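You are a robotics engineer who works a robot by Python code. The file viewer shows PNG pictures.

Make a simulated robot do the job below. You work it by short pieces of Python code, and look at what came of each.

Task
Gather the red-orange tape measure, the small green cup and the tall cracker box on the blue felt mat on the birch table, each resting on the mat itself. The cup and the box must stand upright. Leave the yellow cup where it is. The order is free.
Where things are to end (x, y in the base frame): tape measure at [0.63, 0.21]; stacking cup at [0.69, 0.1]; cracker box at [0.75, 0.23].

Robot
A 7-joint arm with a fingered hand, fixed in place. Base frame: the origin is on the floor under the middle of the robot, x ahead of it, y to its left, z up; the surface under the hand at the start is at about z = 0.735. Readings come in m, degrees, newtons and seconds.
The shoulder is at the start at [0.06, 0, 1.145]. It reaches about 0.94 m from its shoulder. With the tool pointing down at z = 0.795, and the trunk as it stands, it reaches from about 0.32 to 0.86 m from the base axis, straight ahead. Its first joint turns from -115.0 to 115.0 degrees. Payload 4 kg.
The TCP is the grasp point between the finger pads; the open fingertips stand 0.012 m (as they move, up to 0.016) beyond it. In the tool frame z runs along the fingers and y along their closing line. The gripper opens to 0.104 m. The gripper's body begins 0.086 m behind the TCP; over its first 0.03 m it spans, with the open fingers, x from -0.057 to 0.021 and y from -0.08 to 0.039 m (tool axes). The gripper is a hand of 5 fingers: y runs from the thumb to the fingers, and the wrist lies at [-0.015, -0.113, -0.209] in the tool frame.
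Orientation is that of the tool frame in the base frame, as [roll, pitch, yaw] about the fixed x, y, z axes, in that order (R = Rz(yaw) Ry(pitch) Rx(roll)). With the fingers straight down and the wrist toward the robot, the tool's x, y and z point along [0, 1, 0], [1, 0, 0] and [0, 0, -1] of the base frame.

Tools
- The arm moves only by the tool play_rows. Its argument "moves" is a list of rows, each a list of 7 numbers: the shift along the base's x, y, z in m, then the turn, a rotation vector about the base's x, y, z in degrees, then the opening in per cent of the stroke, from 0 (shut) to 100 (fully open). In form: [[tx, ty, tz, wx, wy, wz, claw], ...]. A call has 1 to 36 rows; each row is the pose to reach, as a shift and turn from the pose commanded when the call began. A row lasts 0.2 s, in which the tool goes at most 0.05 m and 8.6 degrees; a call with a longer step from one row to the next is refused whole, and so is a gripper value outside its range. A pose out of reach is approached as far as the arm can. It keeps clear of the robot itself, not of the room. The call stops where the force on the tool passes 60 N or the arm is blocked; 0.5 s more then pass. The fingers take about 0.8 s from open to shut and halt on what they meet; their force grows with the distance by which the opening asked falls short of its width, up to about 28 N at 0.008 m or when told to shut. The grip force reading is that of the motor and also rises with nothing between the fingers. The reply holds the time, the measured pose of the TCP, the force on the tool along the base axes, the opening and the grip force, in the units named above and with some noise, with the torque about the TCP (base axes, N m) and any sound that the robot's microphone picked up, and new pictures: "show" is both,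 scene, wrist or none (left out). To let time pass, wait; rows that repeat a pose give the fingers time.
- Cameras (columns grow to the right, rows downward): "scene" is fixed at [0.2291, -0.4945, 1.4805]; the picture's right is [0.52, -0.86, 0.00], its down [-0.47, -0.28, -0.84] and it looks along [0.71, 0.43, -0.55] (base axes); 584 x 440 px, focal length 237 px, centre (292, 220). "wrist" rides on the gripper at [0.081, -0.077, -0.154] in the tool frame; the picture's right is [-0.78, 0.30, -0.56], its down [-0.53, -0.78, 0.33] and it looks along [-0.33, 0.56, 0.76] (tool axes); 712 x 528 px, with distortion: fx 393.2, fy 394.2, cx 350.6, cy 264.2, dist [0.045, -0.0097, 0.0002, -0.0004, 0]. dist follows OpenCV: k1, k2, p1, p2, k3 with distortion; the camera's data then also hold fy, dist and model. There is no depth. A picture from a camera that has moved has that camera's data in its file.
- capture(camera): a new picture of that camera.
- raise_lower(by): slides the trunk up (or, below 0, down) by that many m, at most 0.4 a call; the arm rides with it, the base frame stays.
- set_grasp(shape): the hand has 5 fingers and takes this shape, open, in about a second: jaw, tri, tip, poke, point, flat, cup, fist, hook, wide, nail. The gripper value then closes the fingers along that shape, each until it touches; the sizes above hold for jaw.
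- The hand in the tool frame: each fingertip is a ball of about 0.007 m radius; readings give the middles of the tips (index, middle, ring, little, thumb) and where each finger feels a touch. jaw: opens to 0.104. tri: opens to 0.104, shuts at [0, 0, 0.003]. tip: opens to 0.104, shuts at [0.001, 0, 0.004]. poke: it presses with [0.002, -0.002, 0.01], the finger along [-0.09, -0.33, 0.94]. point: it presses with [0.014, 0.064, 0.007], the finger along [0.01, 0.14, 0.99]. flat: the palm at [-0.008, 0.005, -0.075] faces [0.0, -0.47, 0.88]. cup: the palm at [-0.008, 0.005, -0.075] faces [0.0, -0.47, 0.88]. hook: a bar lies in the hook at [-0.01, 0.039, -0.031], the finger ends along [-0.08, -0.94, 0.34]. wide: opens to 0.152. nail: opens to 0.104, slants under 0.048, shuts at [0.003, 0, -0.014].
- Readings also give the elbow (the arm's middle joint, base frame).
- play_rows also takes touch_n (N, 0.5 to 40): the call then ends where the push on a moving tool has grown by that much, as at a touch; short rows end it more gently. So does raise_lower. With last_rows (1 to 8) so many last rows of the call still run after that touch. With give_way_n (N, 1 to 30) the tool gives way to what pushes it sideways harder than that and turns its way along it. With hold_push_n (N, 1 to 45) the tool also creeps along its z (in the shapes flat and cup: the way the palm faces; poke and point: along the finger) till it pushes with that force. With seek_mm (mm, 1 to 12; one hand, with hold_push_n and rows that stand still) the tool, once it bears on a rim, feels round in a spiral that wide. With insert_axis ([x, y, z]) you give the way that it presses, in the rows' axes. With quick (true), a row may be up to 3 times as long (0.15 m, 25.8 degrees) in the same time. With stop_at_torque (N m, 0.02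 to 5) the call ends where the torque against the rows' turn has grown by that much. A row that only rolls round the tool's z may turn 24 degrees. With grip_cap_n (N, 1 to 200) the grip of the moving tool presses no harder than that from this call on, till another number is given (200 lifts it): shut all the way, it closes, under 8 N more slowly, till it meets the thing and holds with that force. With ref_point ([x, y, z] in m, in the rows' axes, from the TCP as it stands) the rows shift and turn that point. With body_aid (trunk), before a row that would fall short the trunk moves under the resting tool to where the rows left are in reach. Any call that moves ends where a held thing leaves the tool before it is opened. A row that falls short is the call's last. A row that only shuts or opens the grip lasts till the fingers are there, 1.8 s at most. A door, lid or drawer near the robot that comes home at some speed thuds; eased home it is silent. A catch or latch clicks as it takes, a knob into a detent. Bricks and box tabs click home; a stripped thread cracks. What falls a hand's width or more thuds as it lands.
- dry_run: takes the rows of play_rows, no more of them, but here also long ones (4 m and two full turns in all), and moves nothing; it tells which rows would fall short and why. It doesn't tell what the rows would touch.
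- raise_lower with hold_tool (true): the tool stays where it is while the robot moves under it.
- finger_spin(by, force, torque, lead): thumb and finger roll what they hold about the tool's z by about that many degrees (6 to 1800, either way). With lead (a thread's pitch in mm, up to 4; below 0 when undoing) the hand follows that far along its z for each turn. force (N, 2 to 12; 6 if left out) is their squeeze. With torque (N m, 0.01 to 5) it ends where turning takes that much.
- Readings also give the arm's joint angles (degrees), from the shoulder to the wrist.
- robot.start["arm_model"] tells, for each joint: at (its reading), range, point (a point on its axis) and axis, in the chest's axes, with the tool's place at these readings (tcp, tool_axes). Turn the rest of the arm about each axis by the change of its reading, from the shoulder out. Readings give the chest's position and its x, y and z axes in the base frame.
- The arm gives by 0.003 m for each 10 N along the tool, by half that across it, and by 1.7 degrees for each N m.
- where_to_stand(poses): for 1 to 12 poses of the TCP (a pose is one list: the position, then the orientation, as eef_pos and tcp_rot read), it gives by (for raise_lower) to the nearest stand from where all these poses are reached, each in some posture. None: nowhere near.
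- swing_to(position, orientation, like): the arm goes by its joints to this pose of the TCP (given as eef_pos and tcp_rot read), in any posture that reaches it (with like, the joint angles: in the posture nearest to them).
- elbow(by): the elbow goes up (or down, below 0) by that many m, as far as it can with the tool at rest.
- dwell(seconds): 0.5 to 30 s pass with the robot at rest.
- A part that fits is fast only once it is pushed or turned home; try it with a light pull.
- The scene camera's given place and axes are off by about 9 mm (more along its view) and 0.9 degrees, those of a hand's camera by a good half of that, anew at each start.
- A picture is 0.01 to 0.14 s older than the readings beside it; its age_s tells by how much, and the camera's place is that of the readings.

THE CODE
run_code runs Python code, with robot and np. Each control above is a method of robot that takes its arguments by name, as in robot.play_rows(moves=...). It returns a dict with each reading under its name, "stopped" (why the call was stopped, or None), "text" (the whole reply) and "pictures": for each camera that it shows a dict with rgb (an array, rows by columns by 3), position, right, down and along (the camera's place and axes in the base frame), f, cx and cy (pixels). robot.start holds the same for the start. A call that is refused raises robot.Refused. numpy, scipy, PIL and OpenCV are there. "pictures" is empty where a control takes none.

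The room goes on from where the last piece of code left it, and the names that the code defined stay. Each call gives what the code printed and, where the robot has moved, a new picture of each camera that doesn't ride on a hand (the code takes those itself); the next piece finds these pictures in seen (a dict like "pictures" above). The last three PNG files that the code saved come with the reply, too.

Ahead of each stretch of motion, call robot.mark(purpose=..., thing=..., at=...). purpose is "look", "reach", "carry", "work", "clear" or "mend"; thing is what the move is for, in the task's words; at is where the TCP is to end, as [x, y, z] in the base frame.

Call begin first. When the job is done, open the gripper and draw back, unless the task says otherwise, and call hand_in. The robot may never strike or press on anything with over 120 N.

Request:
begin()

```text
The code runs in /workdir/runs/start0.
time: 0.0
eef_pos: [0.6422, 0.1706, 0.9768]
tcp_rot: [180.0, 0.1, 90.0]
force: [0.4, 0.4, -1.2]
wrist_torque: [0.03, 0.04, -0.02]
width: 0.104
gripper_force: 0.1
shape: jaw
fingertips: [[0.0063, 0.0584, 0.0031], [-0.0111, 0.0593, 0.0041], [-0.0279, 0.059, 0.0004], [-0.0426, 0.0566, -0.0192], [-0.0007, -0.0586, 0.0023]]
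joint angles: [-19.3, 40.0, -1.3, 90.2, -36.2, 17.5, 50.2]
elbow: [0.2706, 0.0709, 1.4136]
trunk travel left (down, up): [-0.725, 0.265]
chest position: [0.002, 0.0021, 1.1445]
chest axes: [[1.0, -0.0002, -0.0017], [0.0002, 1.0, -0.0012], [0.0017, 0.0012, 1.0]]
at 0 s; pictures: scene
```

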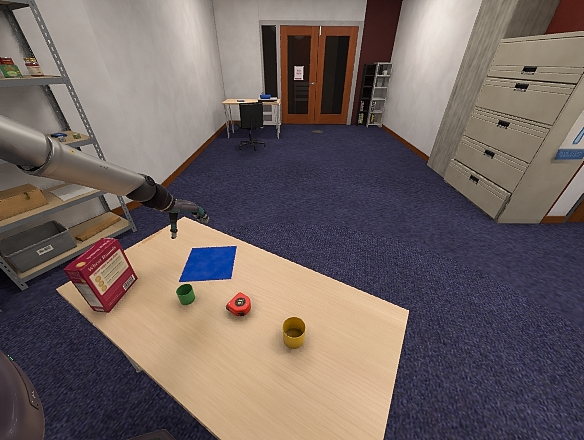

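```python
from PIL import Image
import cv2, json
print(robot.start.keys())
print(robot.start['arm_model'])
s=robot.capture(camera='scene'); w=robot.capture(camera='wrist')
print(s.keys())
S=s['pictures']['scene']; W=w['pictures']['wrist']
for P in (S,W):
    print({k:v for k,v in P.items() if k!='rgb'})
Image.fromarray(S['rgb']).crop((40,180,340,380)).resize((1500,1000),Image.LANCZOS).save('s.png')
Image.fromarray(W['rgb']).resize((1424,1056),Image.LANCZOS).save('w.png')
```

```text
dict_keys(['stopped', 'text', 'time', 'eef_pos', 'tcp_rot', 'force', 'wrist_torque', 'width', 'gripper_force', 'shape', 'fingertips', 'joint angles', 'elbow', 'trunk travel left (down, up)', 'chest position', 'chest axes', 'pictures', 'arm_model'])
{'at': [-19.33, 40.03, -1.33, 90.19, -36.2, 17.48, 50.23], 'range': [[-112.0, 112.0], [-18.0, 155.0], [-147.0, 147.0], [2.0, 152.0], [-164.0, 164.0], [-115.0, 115.0], [-172.0, 172.0]], 'point': [[0.0582, -0.0013, -0.0998], [0.058, -0.0014, 0.0002], [0.1216, 0.0209, 0.0808], [0.27, 0.0728, 0.2687], [0.3516, 0.0987, 0.1966], [0.5252, 0.1538, 0.0433], [0.5675, 0.1539, -0.0125]], 'axis': [[0.0017, 0.0012, -1.0], [-0.331, 0.9436, 0.0006], [0.6056, 0.2119, 0.7671], [-0.3141, 0.9493, -0.0143], [0.7292, 0.2316, -0.6439], [-0.6126, 0.6404, -0.4634], [0.604, 0.001, -0.797]], 'slides': [False, False, False, False, False, False, False], 'tcp': [0.6392, 0.1691, -0.1656], 'tool_axes': [[0.0, 1.0, 0.0013], [1.0, 0.0, 0.0027], [0.0027, 0.0013, -1.0]]}
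dict_keys(['stopped', 'text', 'taken', 'pictures'])
{'position': array([ 0.2291, -0.4945,  1.4805]), 'right': array([ 0.5179, -0.8555,  0.    ]), 'down': array([-0.4706, -0.2849, -0.8351]), 'along': array([ 0.7144,  0.4325, -0.5501]), 'f': 237.1, 'cx': 292.0, 'cy': 220.0, 'age_s': 0.074}
{'position': array([0.5658, 0.2523, 1.1303]), 'right': array([ 0.2957, -0.776 ,  0.5571]), 'down': array([-0.7772, -0.5345, -0.332 ]), 'along': array([ 0.5554, -0.3349, -0.7612]), 'f': 393.2, 'cx': 350.6, 'cy': 264.2, 'fy': 394.2, 'dist': array([ 0.045 , -0.0097,  0.0002, -0.0004,  0.    ]), 'model': 'radial', 'age_s': 0.042}
at 0 s; pictures: s.png, w.png
```

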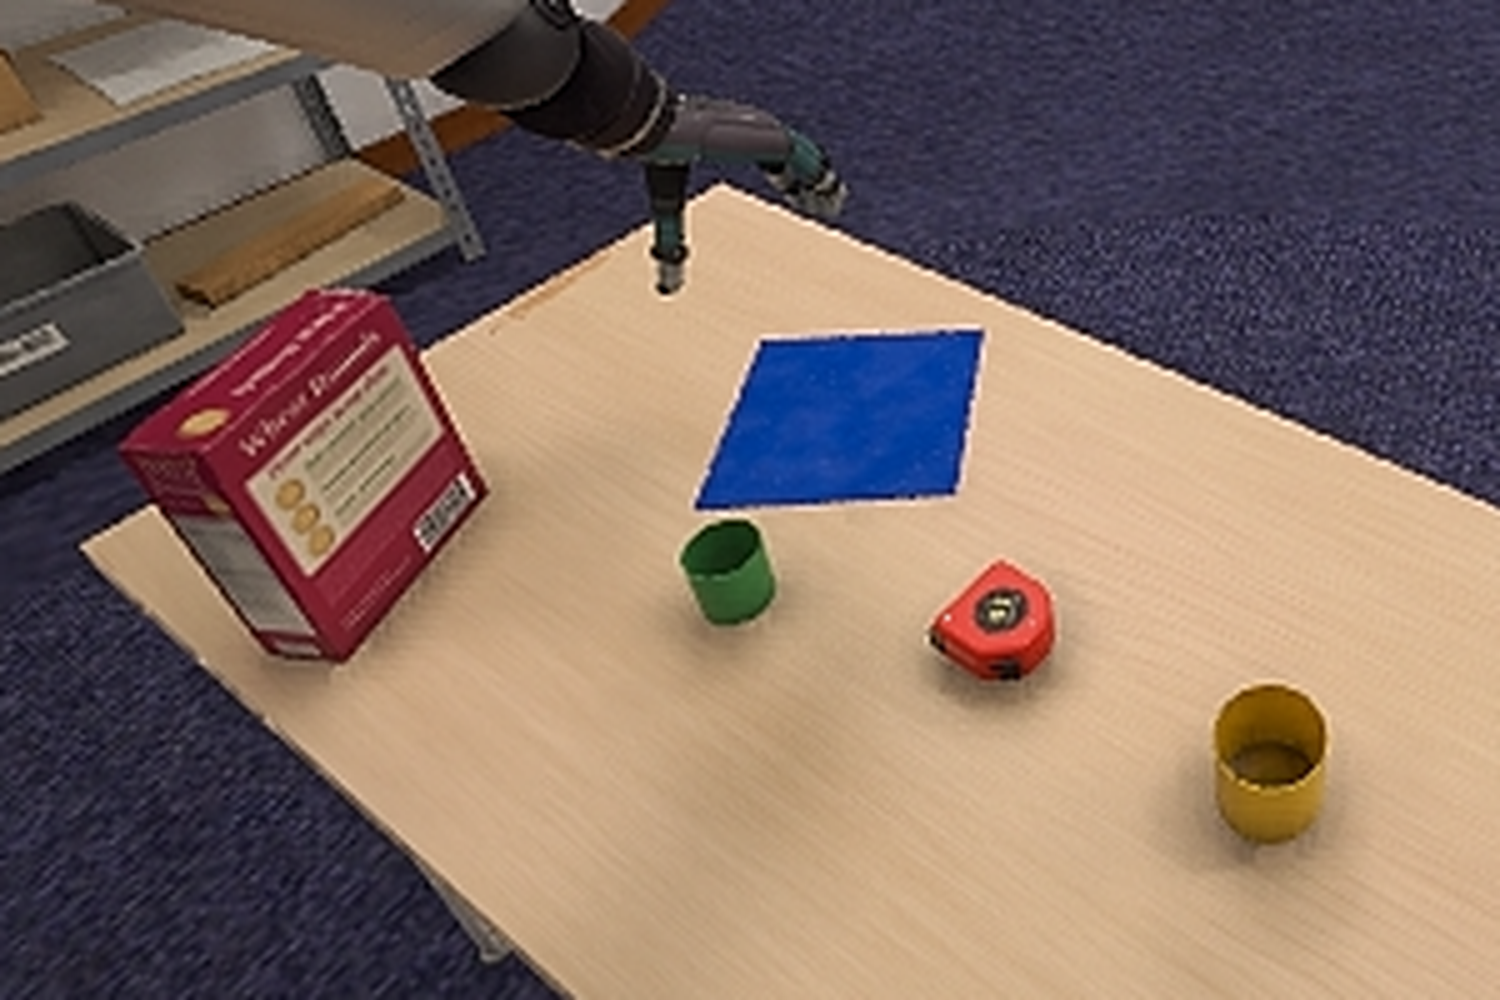

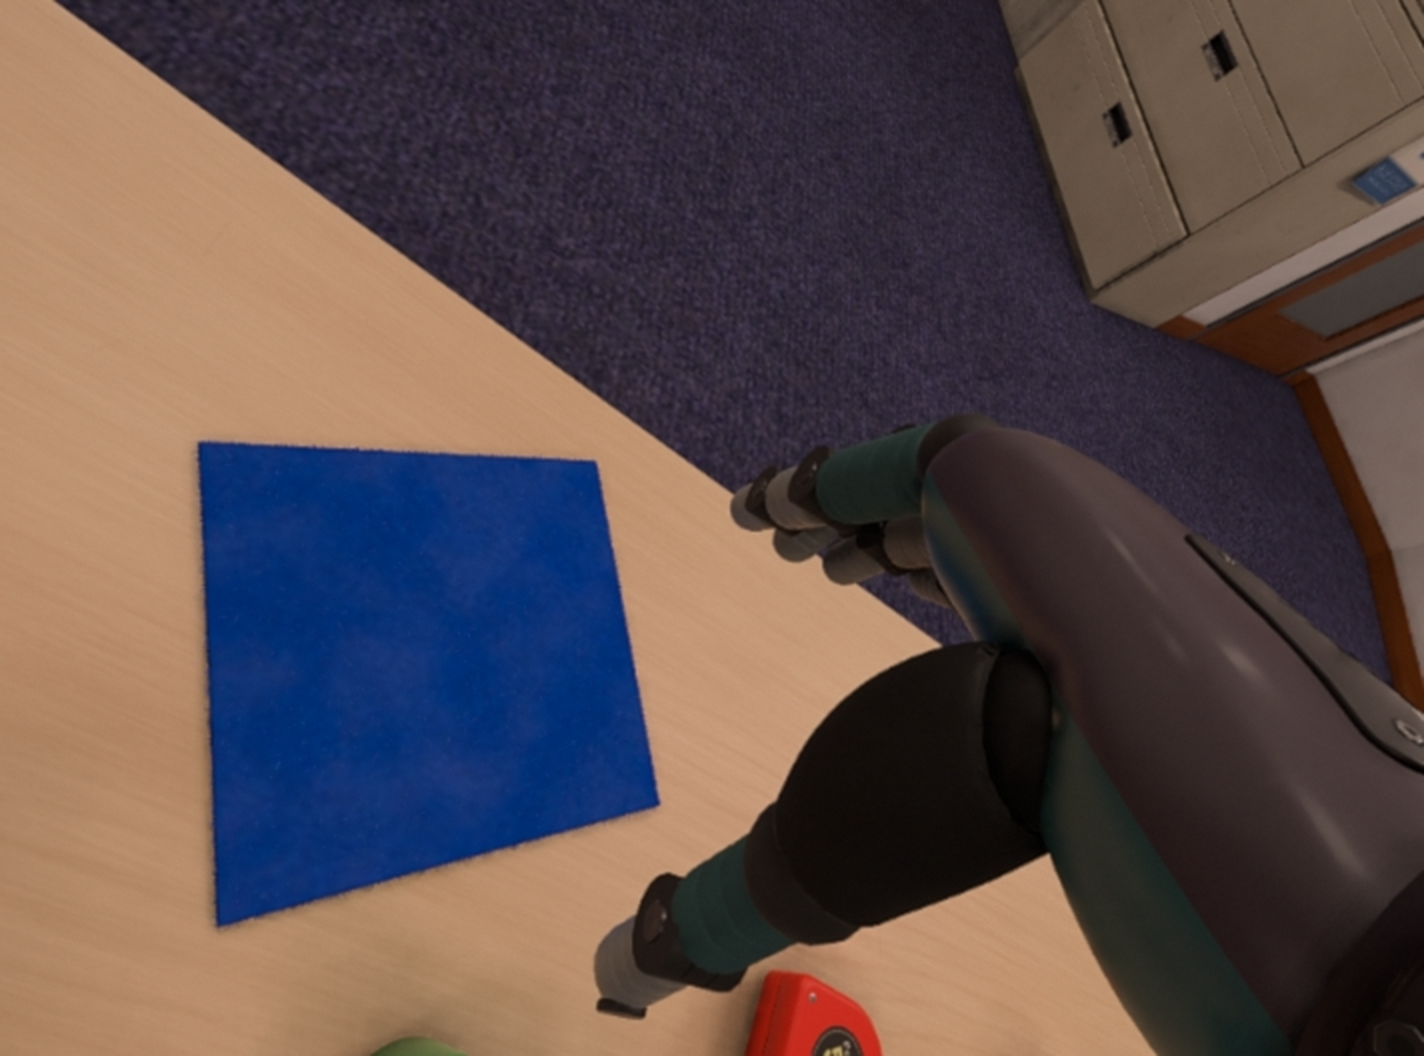

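```python
from scipy.spatial.transform import Rotation as Rot
def ray(P,u,v):
    if 'dist' in P:
        K=np.array([[P['f'],0,P['cx']],[0,P['fy'],P['cy']],[0,0,1.]])
        x,y=cv2.undistortPoints(np.array([[[u,v]]],float),K,np.array(P['dist'],float))[0,0]
    else:
        x=(u-P['cx'])/P['f']; y=(v-P['cy'])/P['f']
    return np.array(P['along'])+x*np.array(P['right'])+y*np.array(P['down'])
def hit(P,u,v,z=0.735):
    d=ray(P,u,v); o=np.array(P['position']); return o+d*(z-o[2])/d[2]
def proj(P,X):
    d=np.atleast_2d(X)-np.array(P['position'])
    x=d@P['right']/(d@P['along']); y=d@P['down']/(d@P['along'])
    if 'dist' in P:
        k1,k2,p1,p2,k3=P['dist']; r2=x*x+y*y; g=1+k1*r2+k2*r2*r2
        x,y=x*g+2*p1*x*y+p2*(r2+2*x*x), y*g+p1*(r2+2*y*y)+2*p2*x*y
        return np.c_[x*P['f']+P['cx'],y*P['fy']+P['cy']]
    return np.c_[x*P['f']+P['cx'],y*P['f']+P['cy']]
np.set_printoptions(precision=4,suppress=True)
def sc(u,v): return (40+u/5,180+v/5)
for n,p in dict(m1=(760,340),m2=(985,329),m3=(957,494),m4=(694,509),tc1=(722,184),tc2=(80,546),boxb1=(342,662),boxb2=(490,492),boxb3=(272,657),cupb=(735,597),yel=(1268,795),tape=(995,640)).items():
    print(n,hit(S,*sc(*p)))
for p in [(198,442),(596,461),(659,804),(218,926)]:
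    print(hit(W,p[0]/2,p[1]/2))
ims=[robot.capture(camera='scene')['pictures']['scene']['rgb'].astype(float) for i in range(8)]
avg=np.mean(ims,0).astype(np.uint8)
Image.fromarray(avg).crop((55,228,145,318)).resize((1080,1080),Image.BICUBIC).save('s1.png')
Image.fromarray(avg).crop((165,270,265,330)).resize((1500,900),Image.BICUBIC).save('s2.png')
```

```text
m1 [0.7352 0.3785 0.735 ]
m2 [0.8607 0.2033 0.735 ]
m3 [0.6872 0.077  0.735 ]
m4 [0.5636 0.25   0.735 ]
tc1 [0.9011 0.6464 0.735 ]
tc2 [0.2869 0.6333 0.735 ]
boxb1 [0.3398 0.3433 0.735 ]
boxb2 [0.4876 0.411  0.735 ]
boxb3 [0.3158 0.3909 0.735 ]
cupb [0.5233 0.1488 0.735 ]
yel [ 0.5996 -0.2763  0.735 ]
tape [ 0.5966 -0.0455  0.735 ]
[0.7323 0.3297 0.735 ]
[0.8509 0.1614 0.735 ]
[0.6833 0.0432 0.735 ]
[0.5644 0.2106 0.735 ]
at 0 s; pictures: s1.png, s2.png
```

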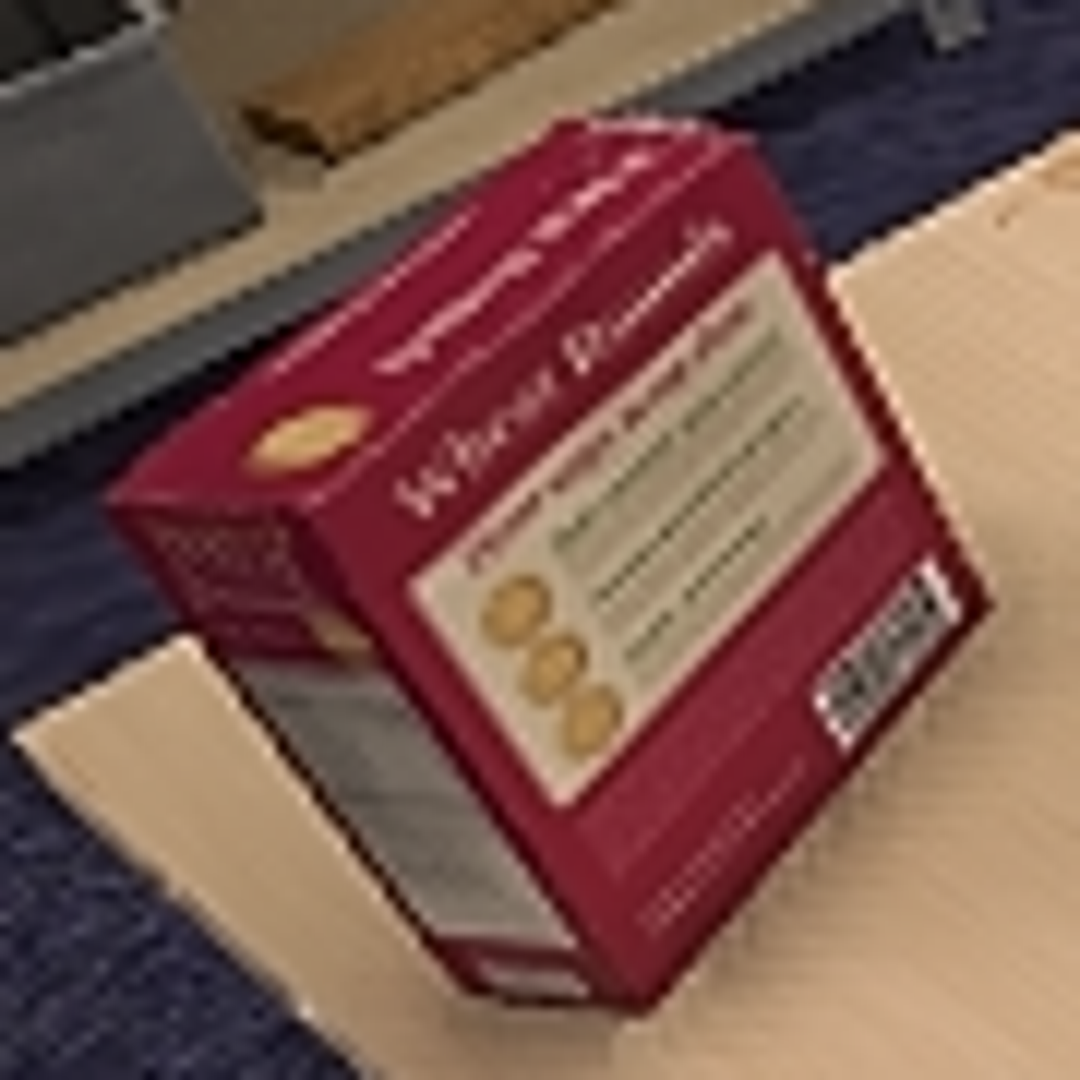

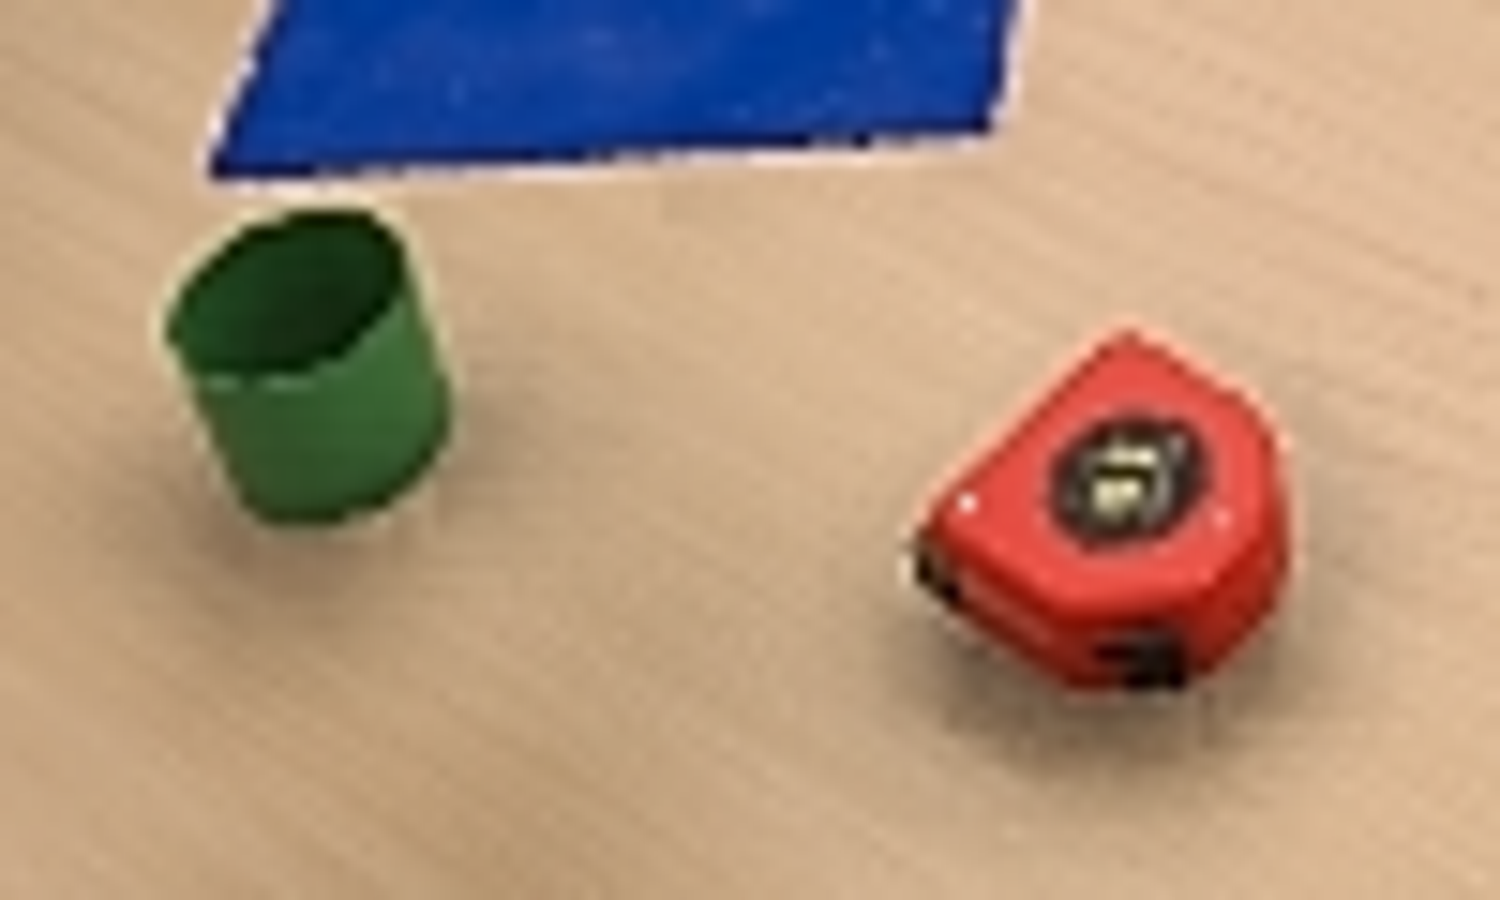

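```python
st=robot.start
def Rof(r): return Rot.from_euler('xyz',r['tcp_rot'],degrees=True).as_matrix()
def tips(r): return np.array(r['eef_pos'])+np.array(r['fingertips'])@Rof(r).T
T0=tips(st)
print(T0, proj(S,T0), proj(W,T0))
def crop(img,box,k,pts=None,name='c.png',grid=None):
    im=np.array(Image.fromarray(img).crop(box).resize(((box[2]-box[0])*k,(box[3]-box[1])*k),Image.BICUBIC))
    if pts is not None:
        for p in pts:
            cv2.circle(im,(int((p[0]-box[0])*k),int((p[1]-box[1])*k)),4,(0,255,0),-1)
    Image.fromarray(im).save(name)
wavg=np.mean([robot.capture(camera='wrist')['pictures']['wrist']['rgb'].astype(float) for i in range(6)],0).astype(np.uint8)
crop(avg,(150,185,230,250),14,proj(S,T0),'s1.png')
crop(wavg,(270,200,520,528),4,proj(W,T0),'s2.png')
crop(avg,(400,0,584,240),5,None,'s3.png')
```

```text
[[0.7006 0.1769 0.9737]
 [0.7015 0.1595 0.9727]
 [0.7012 0.1427 0.9764]
 [0.6988 0.128  0.9961]
 [0.5836 0.1699 0.9745]] [[205.5912 222.6352]
 [209.0276 224.0621]
 [211.9248 224.5881]
 [213.268  221.6717]
 [180.596  239.237 ]] [[370.5504 241.7886]
 [392.9182 258.0278]
 [418.2838 271.8321]
 [461.1166 278.0449]
 [305.6972 473.7461]]
at 0 s; pictures: s1.png, s2.png, s3.png
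```

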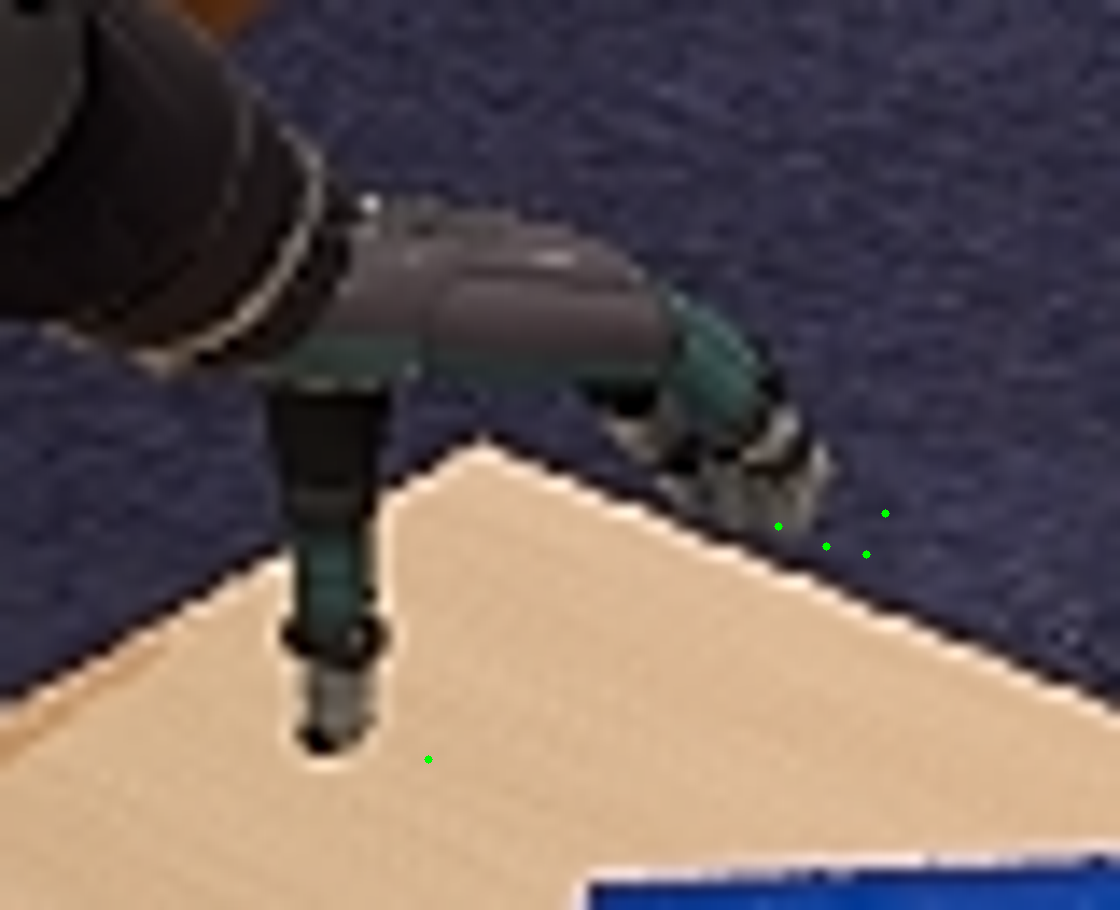

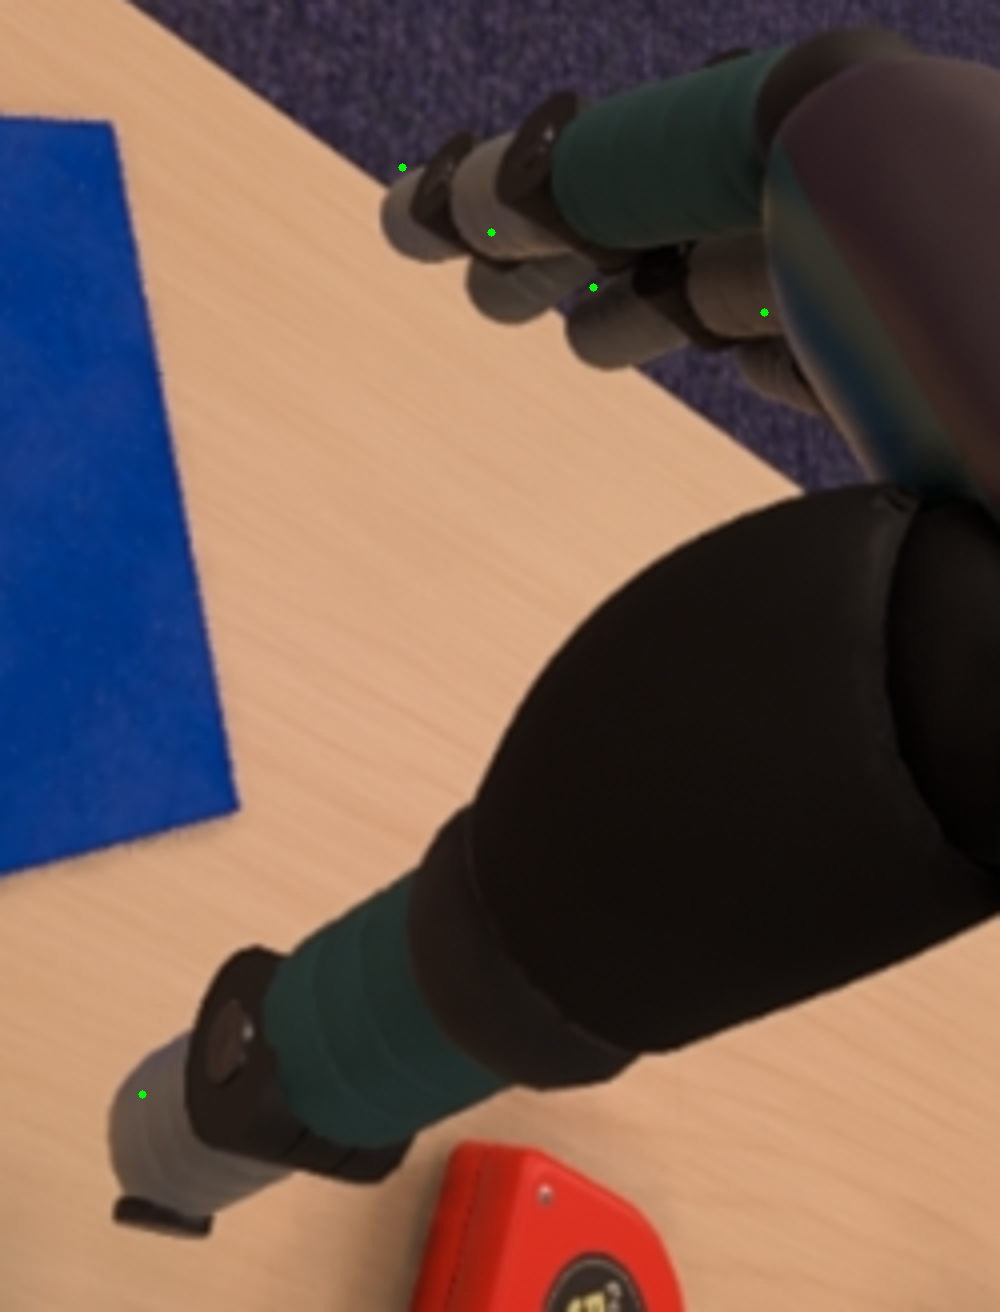

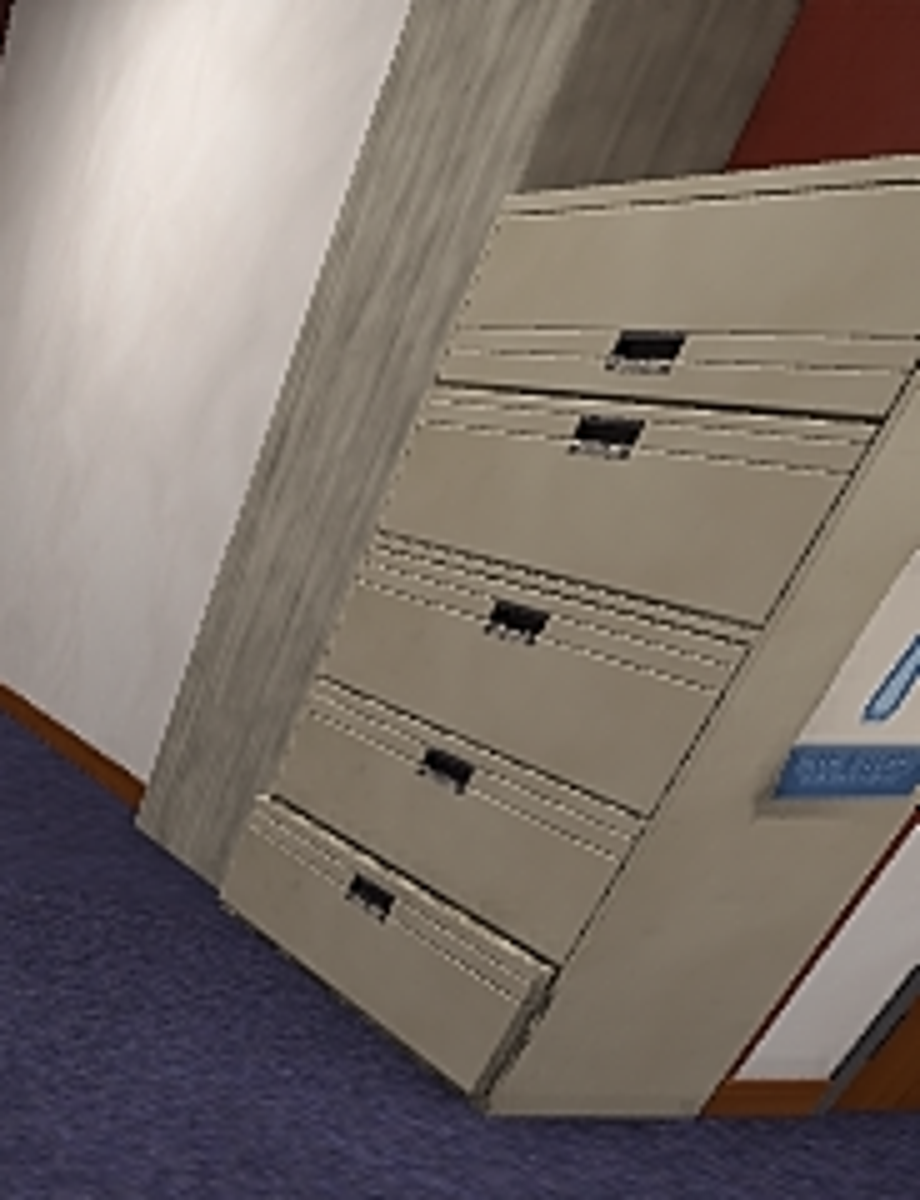

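```python
from scipy.optimize import least_squares
from scipy import ndimage as ndi
def edge_pts(f,a,b,n=30,hw=4,t0=.1,t1=.9):
    a=np.array(a,float);b=np.array(b,float);d=(b-a)/np.linalg.norm(b-a);nn=np.array([-d[1],d[0]])
    out=[]
    for t in np.linspace(t0,t1,n):
        c=a+t*(b-a); s=np.linspace(-hw,hw,81); p=c+s[:,None]*nn
        v=ndi.map_coordinates(f,[p[:,1]-.5,p[:,0]-.5],order=1)
        m=(v[:8].mean()+v[-8:].mean())/2
        idx=np.where(np.diff(np.sign(v-m))!=0)[0]
        if len(idx)==0: continue
        g=np.abs(np.diff(v))[idx]; i=idx[np.argmax(g)]
        out.append(c+(s[i]+(m-v[i])/(v[i+1]-v[i])*(s[1]-s[0]))*nn)
    return np.array(out)
def fitline(p):
    c=p.mean(0);u,s,vt=np.linalg.svd(p-c);n=vt[1];return np.r_[n,-n@c]
def quad(f,cs,hw=4):
    L=[fitline(edge_pts(f,cs[i],cs[(i+1)%4],hw=hw)) for i in range(4)]
    o=[np.cross(L[i-1],L[i]) for i in range(4)]
    return np.array([x[:2]/x[2] for x in o])
ms=quad(avg[...,0].astype(float),[sc(760,340),sc(985,329),sc(957,494),sc(694,509)])
mw=quad(wavg[...,0].astype(float),np.array([(198,442),(596,461),(659,804),(218,926)])/2)
print(ms,mw)
es=edge_pts(avg[...,0].astype(float),(190,219),(409,310),n=10)
ew=edge_pts(wavg[...,0].astype(float),(26,0),(365,245),n=10)
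es2=edge_pts(avg[...,0].astype(float),(409,310),(385,440),n=6)
es3=edge_pts(avg[...,0].astype(float),(100,332),(218,438),n=6,t0=.45)
def corr(P,x):
    B=np.array([P['right'],P['down'],P['along']]).T
    B2=B@Rot.from_rotvec(x[3:6]).as_matrix()
    Q=dict(P); Q['position']=np.array(P['position'])+B@x[:3]
    Q['right'],Q['down'],Q['along']=B2.T
    return Q
tw=np.array([(428,214),(513,277),(609,324),(180,1135)])/4+[270,200]
ts=np.array([(690,492),(738,510),(782,512),(805,475),(337,722)])/14+[150,185]
far=[((474,178.6),(558.5,61.5),None),((489.4,153.6),(610,27.5),None),((497.4,223),(545.5,150),0),((539.6,223.2),(578.5,164),0),((444.4,181),(508.5,35),None)]
def matc(m):
    cx,cy,a,l1,l2=m; u=np.array([np.cos(a),np.sin(a)]);v=np.array([-u[1],u[0]])
    return np.array([[cx,cy]+i*l1/2*u+j*l2/2*v for i,j in [(1,1),(1,-1),(-1,-1),(-1,1)]])
def res(x):
    Sx=corr(S,x[:6]);Wx=corr(W,x[6:12]);z=x[12]
    r=[x[:3]/[.006,.006,.009],x[3:6]/np.radians(.7),x[6:9]/.004,x[9:12]/np.radians(.45),[(z-.735)/.004]]
    M=np.c_[matc(x[13:18]),np.full(4,z+.002)]
    r+=[(proj(Sx,M)-ms).ravel()/.4,(proj(Wx,M)-mw).ravel()/.6]
    r+=[((proj(Wx,T0[[0,1,2,4]])-tw)/np.array([1.5,1.5,1.5,3])[:,None]).ravel(),((proj(Sx,T0)-ts)/np.array([1.2,1.2,1.2,1.2,.5])[:,None]).ravel()]
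    a,d=x[18:20];n=np.array([np.cos(a),np.sin(a)]);n2=np.array([-n[1],n[0]])
    r+=[[(hit(Sx,*p,z)[:2]@n-d)/.004 for p in es],[(hit(Wx,*p,z)[:2]@n-d)/.002 for p in ew]]
    r+=[[(hit(Sx,*p,z)[:2]@n2-x[20])/.002 for p in es2],[(hit(Sx,*p,z)[:2]@n-x[21])/.002 for p in es3]]
    for i,(a_,b_,zz) in enumerate(far):
        X=x[22+3*i:25+3*i]
        r+=[(proj(Sx,X)[0]-a_)/.8,(proj(Wx,X)[0]-b_)/1.5]
        if zz is not None: r+=[[X[2]/.005]]
    return np.concatenate(r)
x0=np.r_[np.zeros(12),.735,.708,.186,np.radians(35),.206,.206,0,.89,-.5,.29,np.concatenate([hit(S,*f[0],z) for f,z in zip(far,[.2,.5,0,0,0])])]
o=least_squares(res,x0); x=o.x
print(o.cost,x[:3],np.degrees(x[3:6]),x[6:9],np.degrees(x[9:12]),x[12:22],np.degrees(x[15]))
print(np.round(o.fun,1))
print(np.sqrt(np.diag(np.linalg.inv(o.jac.T@o.jac)))[:22])
xs,xw=x[:6].copy(),x[6:12].copy()
Sc=corr(S,xs);Wc=corr(W,xw);zt=x[12]
print(matc(x[13:18]))
```

```text
[[192.3078 248.3376]
 [236.6912 245.9767]
 [231.0912 279.268 ]
 [178.8526 281.5847]] [[ 99.2427 220.7309]
 [298.1834 230.3939]
 [330.1217 402.7509]
 [108.4699 464.0893]]
6.60365767758552 [0.0056 0.0019 0.0044] [-0.5753  0.8477  0.0387] [-0.0037 -0.0048 -0.0031] [0.3075 0.1028 0.032 ] [ 0.7348  0.7111  0.1928  0.6162  0.2071  0.2067  0.0019  0.9012 -0.6014
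  0.3012] 35.303252528433255
[ 0.9  0.3  0.5 -0.8  1.2  0.1 -0.9 -1.2 -0.8  0.7  0.2  0.1 -0.1  0.1
 -0.6  0.  -0.   0.2 -0.9 -0.2  0.9 -0.1  0.1 -0.2  0.1  0.2  0.5  0.
 -0.4 -0.6 -0.5 -0.2 -0.5  0.5  0.6  0.   0.3  0.3 -0.2  0.4 -0.1  0.2
  0.2 -0.1 -0.1  0.1  0.1  0.   0.4  0.4  0.2 -0.1 -0.2 -0.1  0.1  0.2
  0.2  0.1  0.   0.1  0.1 -0.1 -0.1 -0.1 -0.1 -0.2 -0.2 -0.3 -0.3  0.3
  0.2  0.1 -0.  -0.1  0.1 -0.  -0.1  0.1  0.   0.   0.4  0.2 -0.3  0.
  0.2  0.1 -0.1 -0.1 -0.2  0.1  0.3 -0.1  0.1 -0.1 -0.3  0.   0.1 -0.
 -0.1 -0.   0.1]
[0.0045 0.0041 0.006  0.0041 0.0045 0.0047 0.0009 0.0013 0.0016 0.0054
 0.0034 0.0047 0.0021 0.0016 0.0013 0.0054 0.0015 0.0015 0.0061 0.0033
 0.0074 0.0028]
[[0.7359 0.337 ]
 [0.8554 0.1683]
 [0.6863 0.0486]
 [0.5668 0.2173]]
at 0 s; pictures: none, as the robot has not moved
```

```python
def b1(u,v): return (55+u/12,228+v/12)
def b2(u,v): return (165+u/15,270+v/15)
def boxc(p,z0=0.735):
    cx,cy,a,L,Wd,H=p; u=np.array([np.cos(a),np.sin(a)]);v=np.array([-u[1],u[0]])
    return np.array([np.r_[[cx,cy]+i*L/2*u+j*Wd/2*v,z0+k*H] for k in (0,1) for i,j in [(-1,-1),(1,-1),(1,1),(-1,1)]])
obs={0:b1(645,1020),1:b1(998,603),3:b1(470,995),4:b1(312,507),5:b1(745,135),6:b1(565,117),7:b1(100,497)}
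ob=least_squares(lambda p:np.concatenate([proj(Sc,boxc(p)[k])[0]-v for k,v in obs.items()]),[.4,.37,.4,.16,.055,.2])
box=ob.x;print(box,np.degrees(box[2]),ob.fun)
crop(avg,(55,228,145,318),12,proj(Sc,boxc(box)),'s1.png')
def circ(c,r,z,n=60):
    t=np.linspace(0,2*np.pi,n,endpoint=False);return np.c_[c[0]+r*np.cos(t),c[1]+r*np.sin(t),np.full(n,z)]
rim=[b2(*p) for p in [(165,330),(200,268),(270,220),(345,205),(398,230),(405,280),(365,340),(300,372),(230,380),(185,365)]]
bot=[b2(*p) for p in [(250,512),(300,528),(360,516),(420,480),(450,430)]]
def rc(p):
    return np.r_[[np.linalg.norm(hit(Sc,*q,.735+p[4])[:2]-p[:2])-p[2] for q in rim],[np.linalg.norm(hit(Sc,*q,.735)[:2]-p[:2])-p[3] for q in bot],(p[2]-p[3]-.001)*1]*1000
oc=least_squares(rc,[.53,.1,.028,.027,.06]);cup=oc.x;print(cup,oc.fun)
crop(avg,(165,270,265,330),15,np.r_[proj(Sc,circ(cup,cup[2],.735+cup[4],24)),proj(Sc,circ(cup,cup[3],.735,24))],'s2.png')
for z in (.76,.765,.77,.775):
    print(z,hit(Sc,*b2(1130,480),z),hit(Wc,270+597/4,200+1305/4,z),hit(Sc,*b2(1130,330),z),hit(Wc,270+500/4,200+1147/4,z))
for p in [(1130,330),(930,525),(1060,610),(1170,610),(1250,555),(1275,480),(1245,400)]: print(p,hit(Sc,*b2(*p),.765))
for p in [(950,605),(1070,690),(1190,685),(1280,605)]: print(p,hit(Sc,*b2(*p),.738))
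print(hit(Sc,*sc(1268,795)),hit(Sc,*sc(1271,735),.81))
```

```text
[0.4106 0.3699 0.4304 0.1567 0.0577 0.2063] 24.657551408303824 [ 0.6005 -0.5718 -0.4258  0.4136 -0.0215 -0.0172 -0.354   0.6112  0.1752
 -0.4023  0.1794 -0.0096 -0.128  -0.0636]
[0.5302 0.1196 0.0265 0.0257 0.0546] [ 1.2048 -1.0768 -0.8068  0.5943  0.5834 -0.0455  0.2922 -0.8397 -0.6022
  0.4918  0.4268  0.1547 -0.3312  0.18   -0.2256 -0.2046]
0.76 [ 0.6077 -0.0708  0.76  ] [ 0.6111 -0.0856  0.76  ] [ 0.6416 -0.0416  0.76  ] [ 0.6348 -0.0438  0.76  ]
0.765 [ 0.6051 -0.0737  0.765 ] [ 0.6105 -0.081   0.765 ] [ 0.6387 -0.0448  0.765 ] [ 0.6339 -0.0398  0.765 ]
0.77 [ 0.6025 -0.0767  0.77  ] [ 0.6099 -0.0763  0.77  ] [ 0.6359 -0.048   0.77  ] [ 0.633  -0.0357  0.77  ]
0.775 [ 0.5999 -0.0797  0.775 ] [ 0.6093 -0.0717  0.775 ] [ 0.633  -0.0512  0.775 ] [ 0.6321 -0.0317  0.775 ]
(1130, 330) [ 0.6387 -0.0448  0.765 ]
(930, 525) [ 0.5717 -0.042   0.765 ]
(1060, 610) [ 0.5699 -0.0833  0.765 ]
(1170, 610) [ 0.5827 -0.1048  0.765 ]
(1250, 555) [ 0.6035 -0.1112  0.765 ]
(1275, 480) [ 0.6226 -0.1031  0.765 ]
(1245, 400) [ 0.6369 -0.0824  0.765 ]
(950, 605) [ 0.5704 -0.0443  0.738 ]
(1070, 690) [ 0.5677 -0.0838  0.738 ]
(1190, 685) [ 0.5829 -0.1069  0.738 ]
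(1280, 605) [ 0.6103 -0.1114  0.738 ]
[ 0.6    -0.2954  0.735 ] [ 0.596  -0.2988  0.81  ]
at 0 s; pictures: s1.png, s2.png
```

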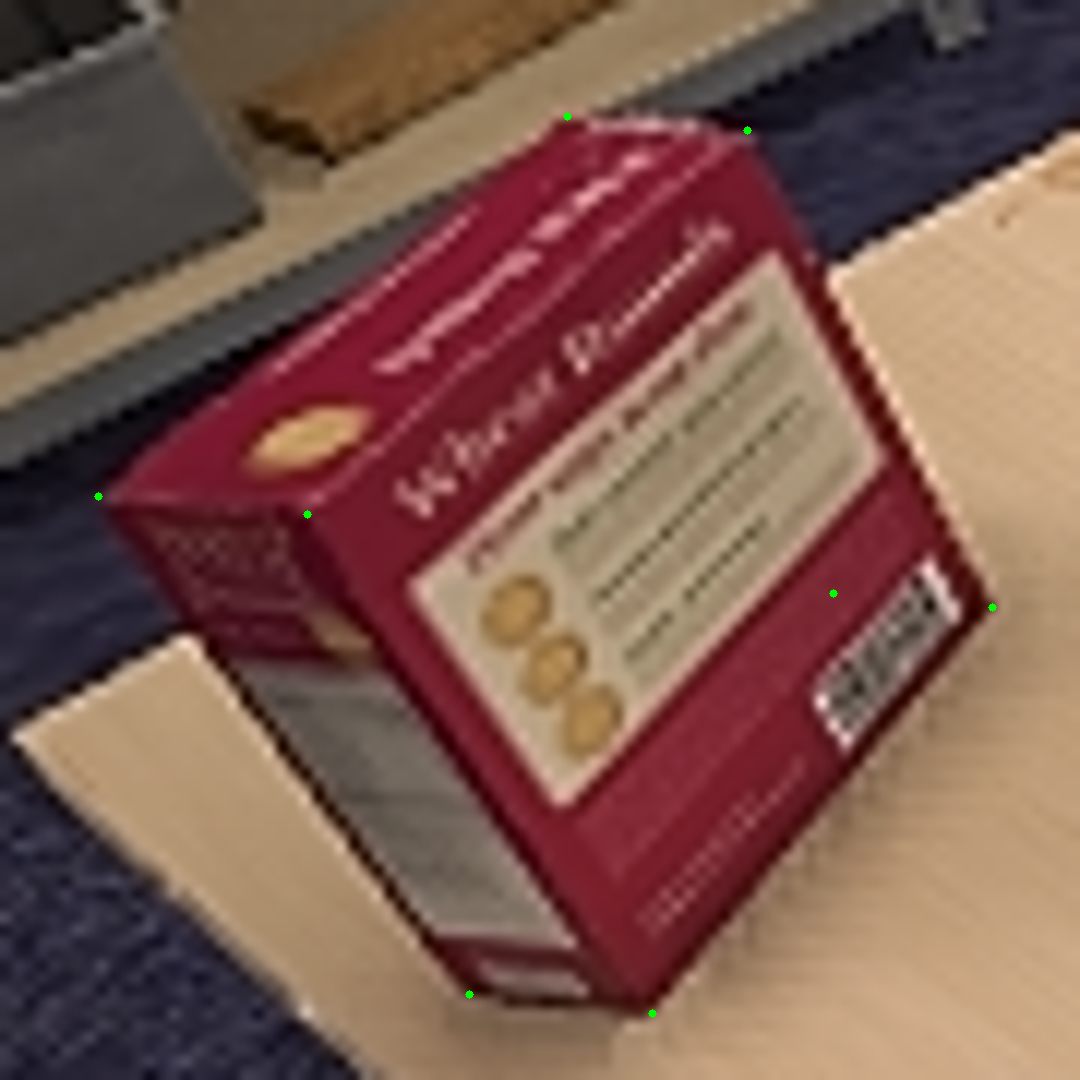

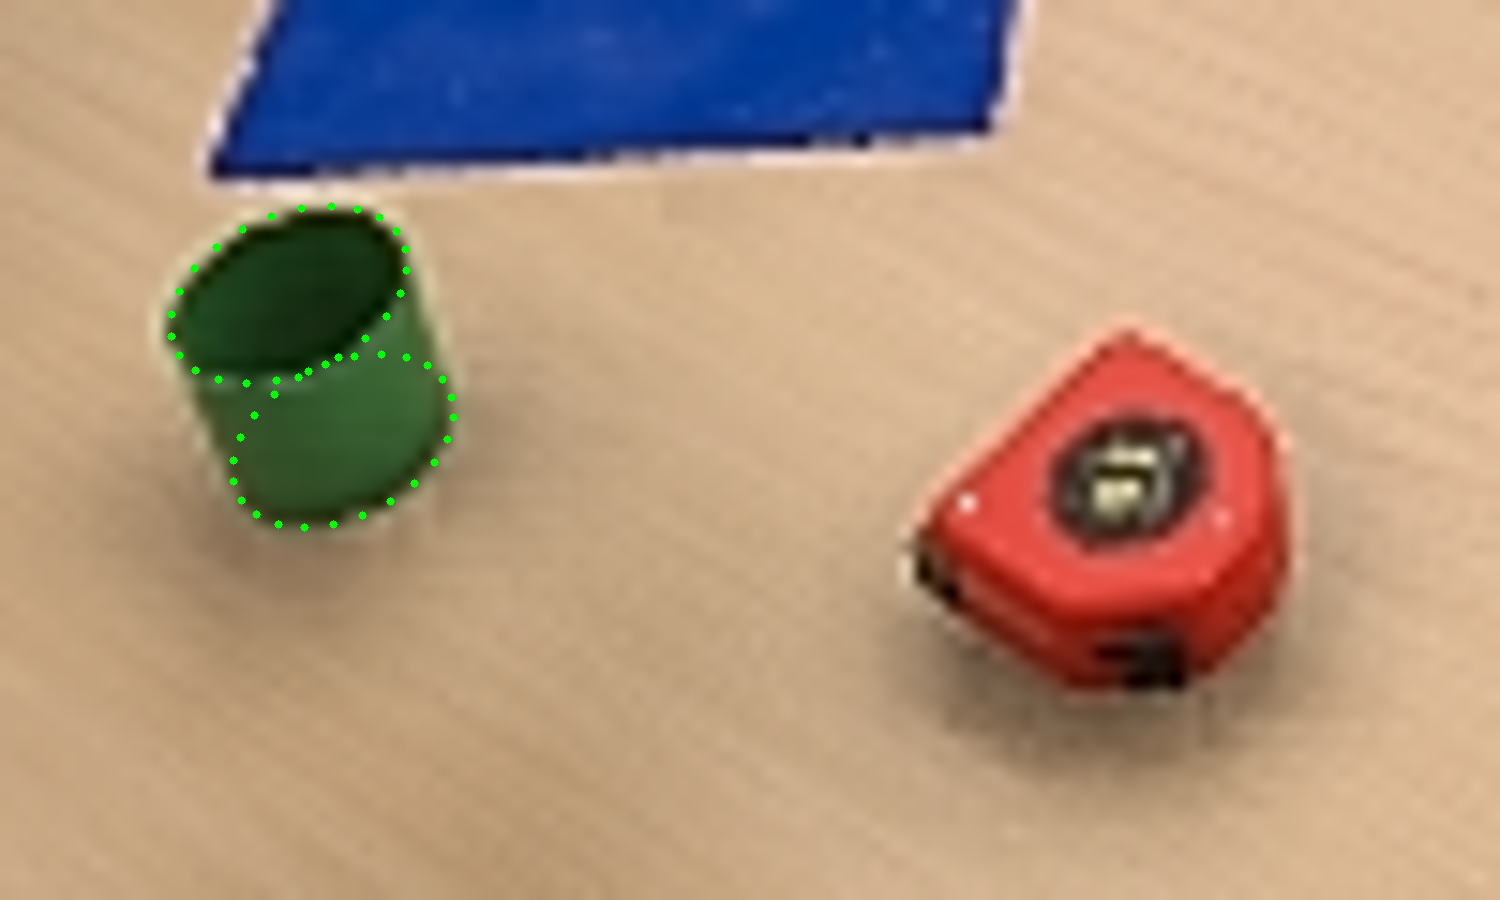

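```python
from scipy.interpolate import CubicSpline, PchipInterpolator
def Rh(h): return Rot.from_euler('xyz',[180,0,90+h],degrees=True)
cmd={'p':np.array(st['eef_pos']),'R':Rot.from_euler('xyz',st['tcp_rot'],degrees=True),'g':100.}
def mkrows(wps,vmax=0.04,wmax=7.0,ramp=3,n=None):
    """wps: list of (pos, Rotation or heading, opening); a smooth eased path from the commanded pose"""
    Y=[np.r_[0,0,0,0,0,0,cmd['g']]]
    for p,R,g in wps:
        if not isinstance(R,Rot): R=Rh(R)
        Y.append(np.r_[np.array(p)-cmd['p'],(R*cmd['R'].inv()).as_rotvec(degrees=True),g])
    Y=np.array(Y)
    def cost(Y):
        D=np.diff(Y,axis=0); return np.maximum(np.maximum(np.linalg.norm(D[:,:3],axis=1)/vmax,np.linalg.norm(D[:,3:6],axis=1)/wmax),1e-6)
    s=np.r_[0,np.cumsum(cost(Y))]
    F=PchipInterpolator(s,Y)(np.linspace(0,s[-1],600))
    c=np.r_[0,np.cumsum(cost(F))]
    N=n or int(np.ceil(c[-1]+ramp))
    t=np.linspace(0,N,1000); v=np.minimum(1,np.minimum(t,N-t)/ramp); v=np.sin(v*np.pi/2)**2
    q=np.cumsum(v); q=q/q[-1]*c[-1]
    qi=np.interp(np.arange(1,N+1),t,q)
    return np.array([np.interp(qi,c,F[:,k]) for k in range(7)]).T
def brief(r):
    print({k:r.get(k) for k in ('time','stopped','eef_pos','tcp_rot','force','wrist_torque','width','gripper_force','joint angles','elbow')})
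def play(rows,**kw):
    rows=np.array(rows,float); rows[:,6]=np.clip(rows[:,6],0,100)
    r=robot.play_rows(moves=rows.tolist(),**kw)
    if r['stopped']:
        cmd['p']=np.array(r['eef_pos']); cmd['R']=Rot.from_euler('xyz',r['tcp_rot'],degrees=True)
    else:
        cmd['p']=cmd['p']+rows[-1,:3]; cmd['R']=Rot.from_rotvec(rows[-1,3:6],degrees=True)*cmd['R']
    cmd['g']=rows[-1,6]
    print(r['text']); return r
def absrows(wps):
    return [np.r_[np.array(p)-cmd['p'],(Rh(h)*cmd['R'].inv()).as_rotvec(degrees=True),100].tolist() for p,h in wps]
plan=[((.53,.122,.84),0),((.53,.122,.768),0),((.69,.10,.80),0),((.69,.10,.77),0),((.69,.1,.84),0),((.604,-.07,.82),0),((.604,-.07,.753),0),((.6,-.07,.84),0),((.63,.21,.82),35),((.63,.21,.755),35),((.63,.21,.9),35),((.58,.25,1.0),70),((.41,.37,1.0),114.6),((.41,.37,.91),114.6),((.41,.37,.99),114.6),((.75,.23,.99),35),((.75,.23,.912),35),((.75,.23,1.0),35)]
print(robot.dry_run(moves=absrows(plan))['text'])
print(mkrows([((.55,.13,.89),0,85),((.53,.122,.84),0,82)]))
```

```text
every row is in reach
fingertips at the last pose, as now bent (base frame): [[0.793, 0.268, 0.998], [0.804, 0.255, 0.997], [0.814, 0.241, 1.001], [0.821, 0.227, 1.02], [0.701, 0.196, 0.999]]
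[[-0.0027 -0.0012 -0.0014  0.0038 -0.      0.     99.5446]
 [-0.0181 -0.0082 -0.0102  0.0251 -0.      0.     96.9943]
 [-0.0443 -0.0199 -0.0295  0.0599 -0.      0.     92.6694]
 [-0.0698 -0.0311 -0.0552  0.0881 -0.      0.     88.5319]
 [-0.0912 -0.0402 -0.0851  0.1    -0.      0.     85.1588]
 [-0.1056 -0.046  -0.1159  0.1    -0.      0.     82.966 ]
 [-0.1113 -0.0483 -0.1337  0.1    -0.      0.     82.1229]
 [-0.1122 -0.0486 -0.1368  0.1    -0.      0.     82.    ]]
at 0 s; pictures: scene
```

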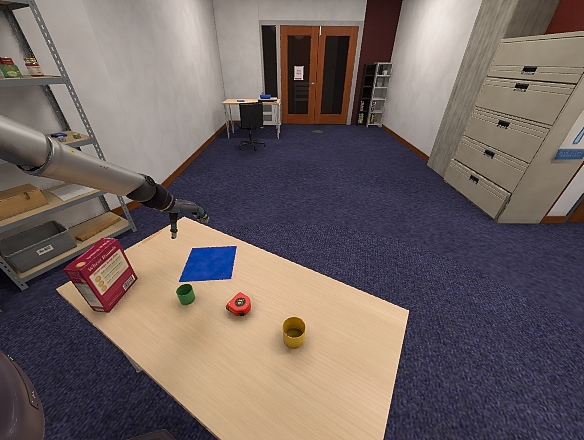

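```python
robot.mark(purpose='reach',thing='small green cup',at=[0.530,0.122,0.768])
r=robot.set_grasp(shape='tri'); print(r['text'])
r=play(mkrows([((.545,.128,.89),0,88),((.53,.122,.83),0,85)]))
def snap(cam,n=4):
    Ps=[robot.capture(camera=cam)['pictures'][cam] for i in range(n)]
    P=dict(Ps[-1]); P['rgb']=np.mean([p['rgb'].astype(float) for p in Ps],0).astype(np.uint8); return P
W1=snap('wrist'); S1=snap('scene'); r1=r
W1c=corr(W1,xw)
crop(W1['rgb'],(0,0,712,528),2,np.r_[proj(W1c,circ(cup,cup[2],.735+cup[4],24)),proj(W1c,circ(cup,cup[3],.735,24)),proj(W1c,tips(r)),proj(W1c,np.c_[matc(x[13:18]),np.full(4,.737)])],'w.png')
crop(S1['rgb'],(140,230,270,330),9,proj(Sc,tips(r)),'s1.png')
```

```text
time: 0.9
eef_pos: [0.6422, 0.1717, 0.9774]
tcp_rot: [-179.9, 0.1, 90.0]
force: [-0.8, -0.1, 0.2]
wrist_torque: [0.01, -0.04, -0.01]
width: 0.1021
gripper_force: 0.0
shape: tri
fingertips: [[0.0088, 0.0579, 0.003], [-0.0092, 0.0596, 0.0035], [-0.0248, -0.0082, -0.0515], [-0.0375, -0.0093, -0.0552], [-0.0007, -0.0586, 0.0023]]
joint angles: [-19.4, 40.1, -1.3, 90.1, -36.2, 17.7, 50.2]
elbow: [0.2743, 0.0763, 1.4137]
trunk travel left (down, up): [-0.725, 0.265]
chest position: [0.002, 0.0021, 1.1445]
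chest axes: [[1.0, 0.0, -0.0017], [0.0, 1.0, -0.0012], [0.0017, 0.0012, 1.0]]
time: 4.0
eef_pos: [0.5285, 0.1222, 0.8291]
tcp_rot: [-179.9, 0.1, 90.0]
force: [-0.4, 0.1, -0.3]
wrist_torque: [0.01, -0.04, 0.04]
width: 0.0892
gripper_force: 0.1
shape: tri
fingertips: [[0.0092, 0.0512, 0.004], [-0.0088, 0.0514, 0.0042], [-0.0254, -0.007, -0.0555], [-0.0369, -0.0077, -0.0618], [0.0008, -0.0513, 0.0029]]
joint angles: [-46.1, 56.5, -34.4, 113.6, -25.8, -20.0, 60.7]
elbow: [0.2629, 0.2095, 1.3389]
joints allow a turn about the tool's z of: [190.0, -350.0]
trunk travel left (down, up): [-0.725, 0.265]
chest position: [0.0017, 0.0024, 1.1445]
chest axes: [[1.0, 0.0, -0.0014], [0.0, 1.0, -0.0015], [0.0014, 0.0015, 1.0]]
at 4 s; pictures: scene, w.png, s1.png
```

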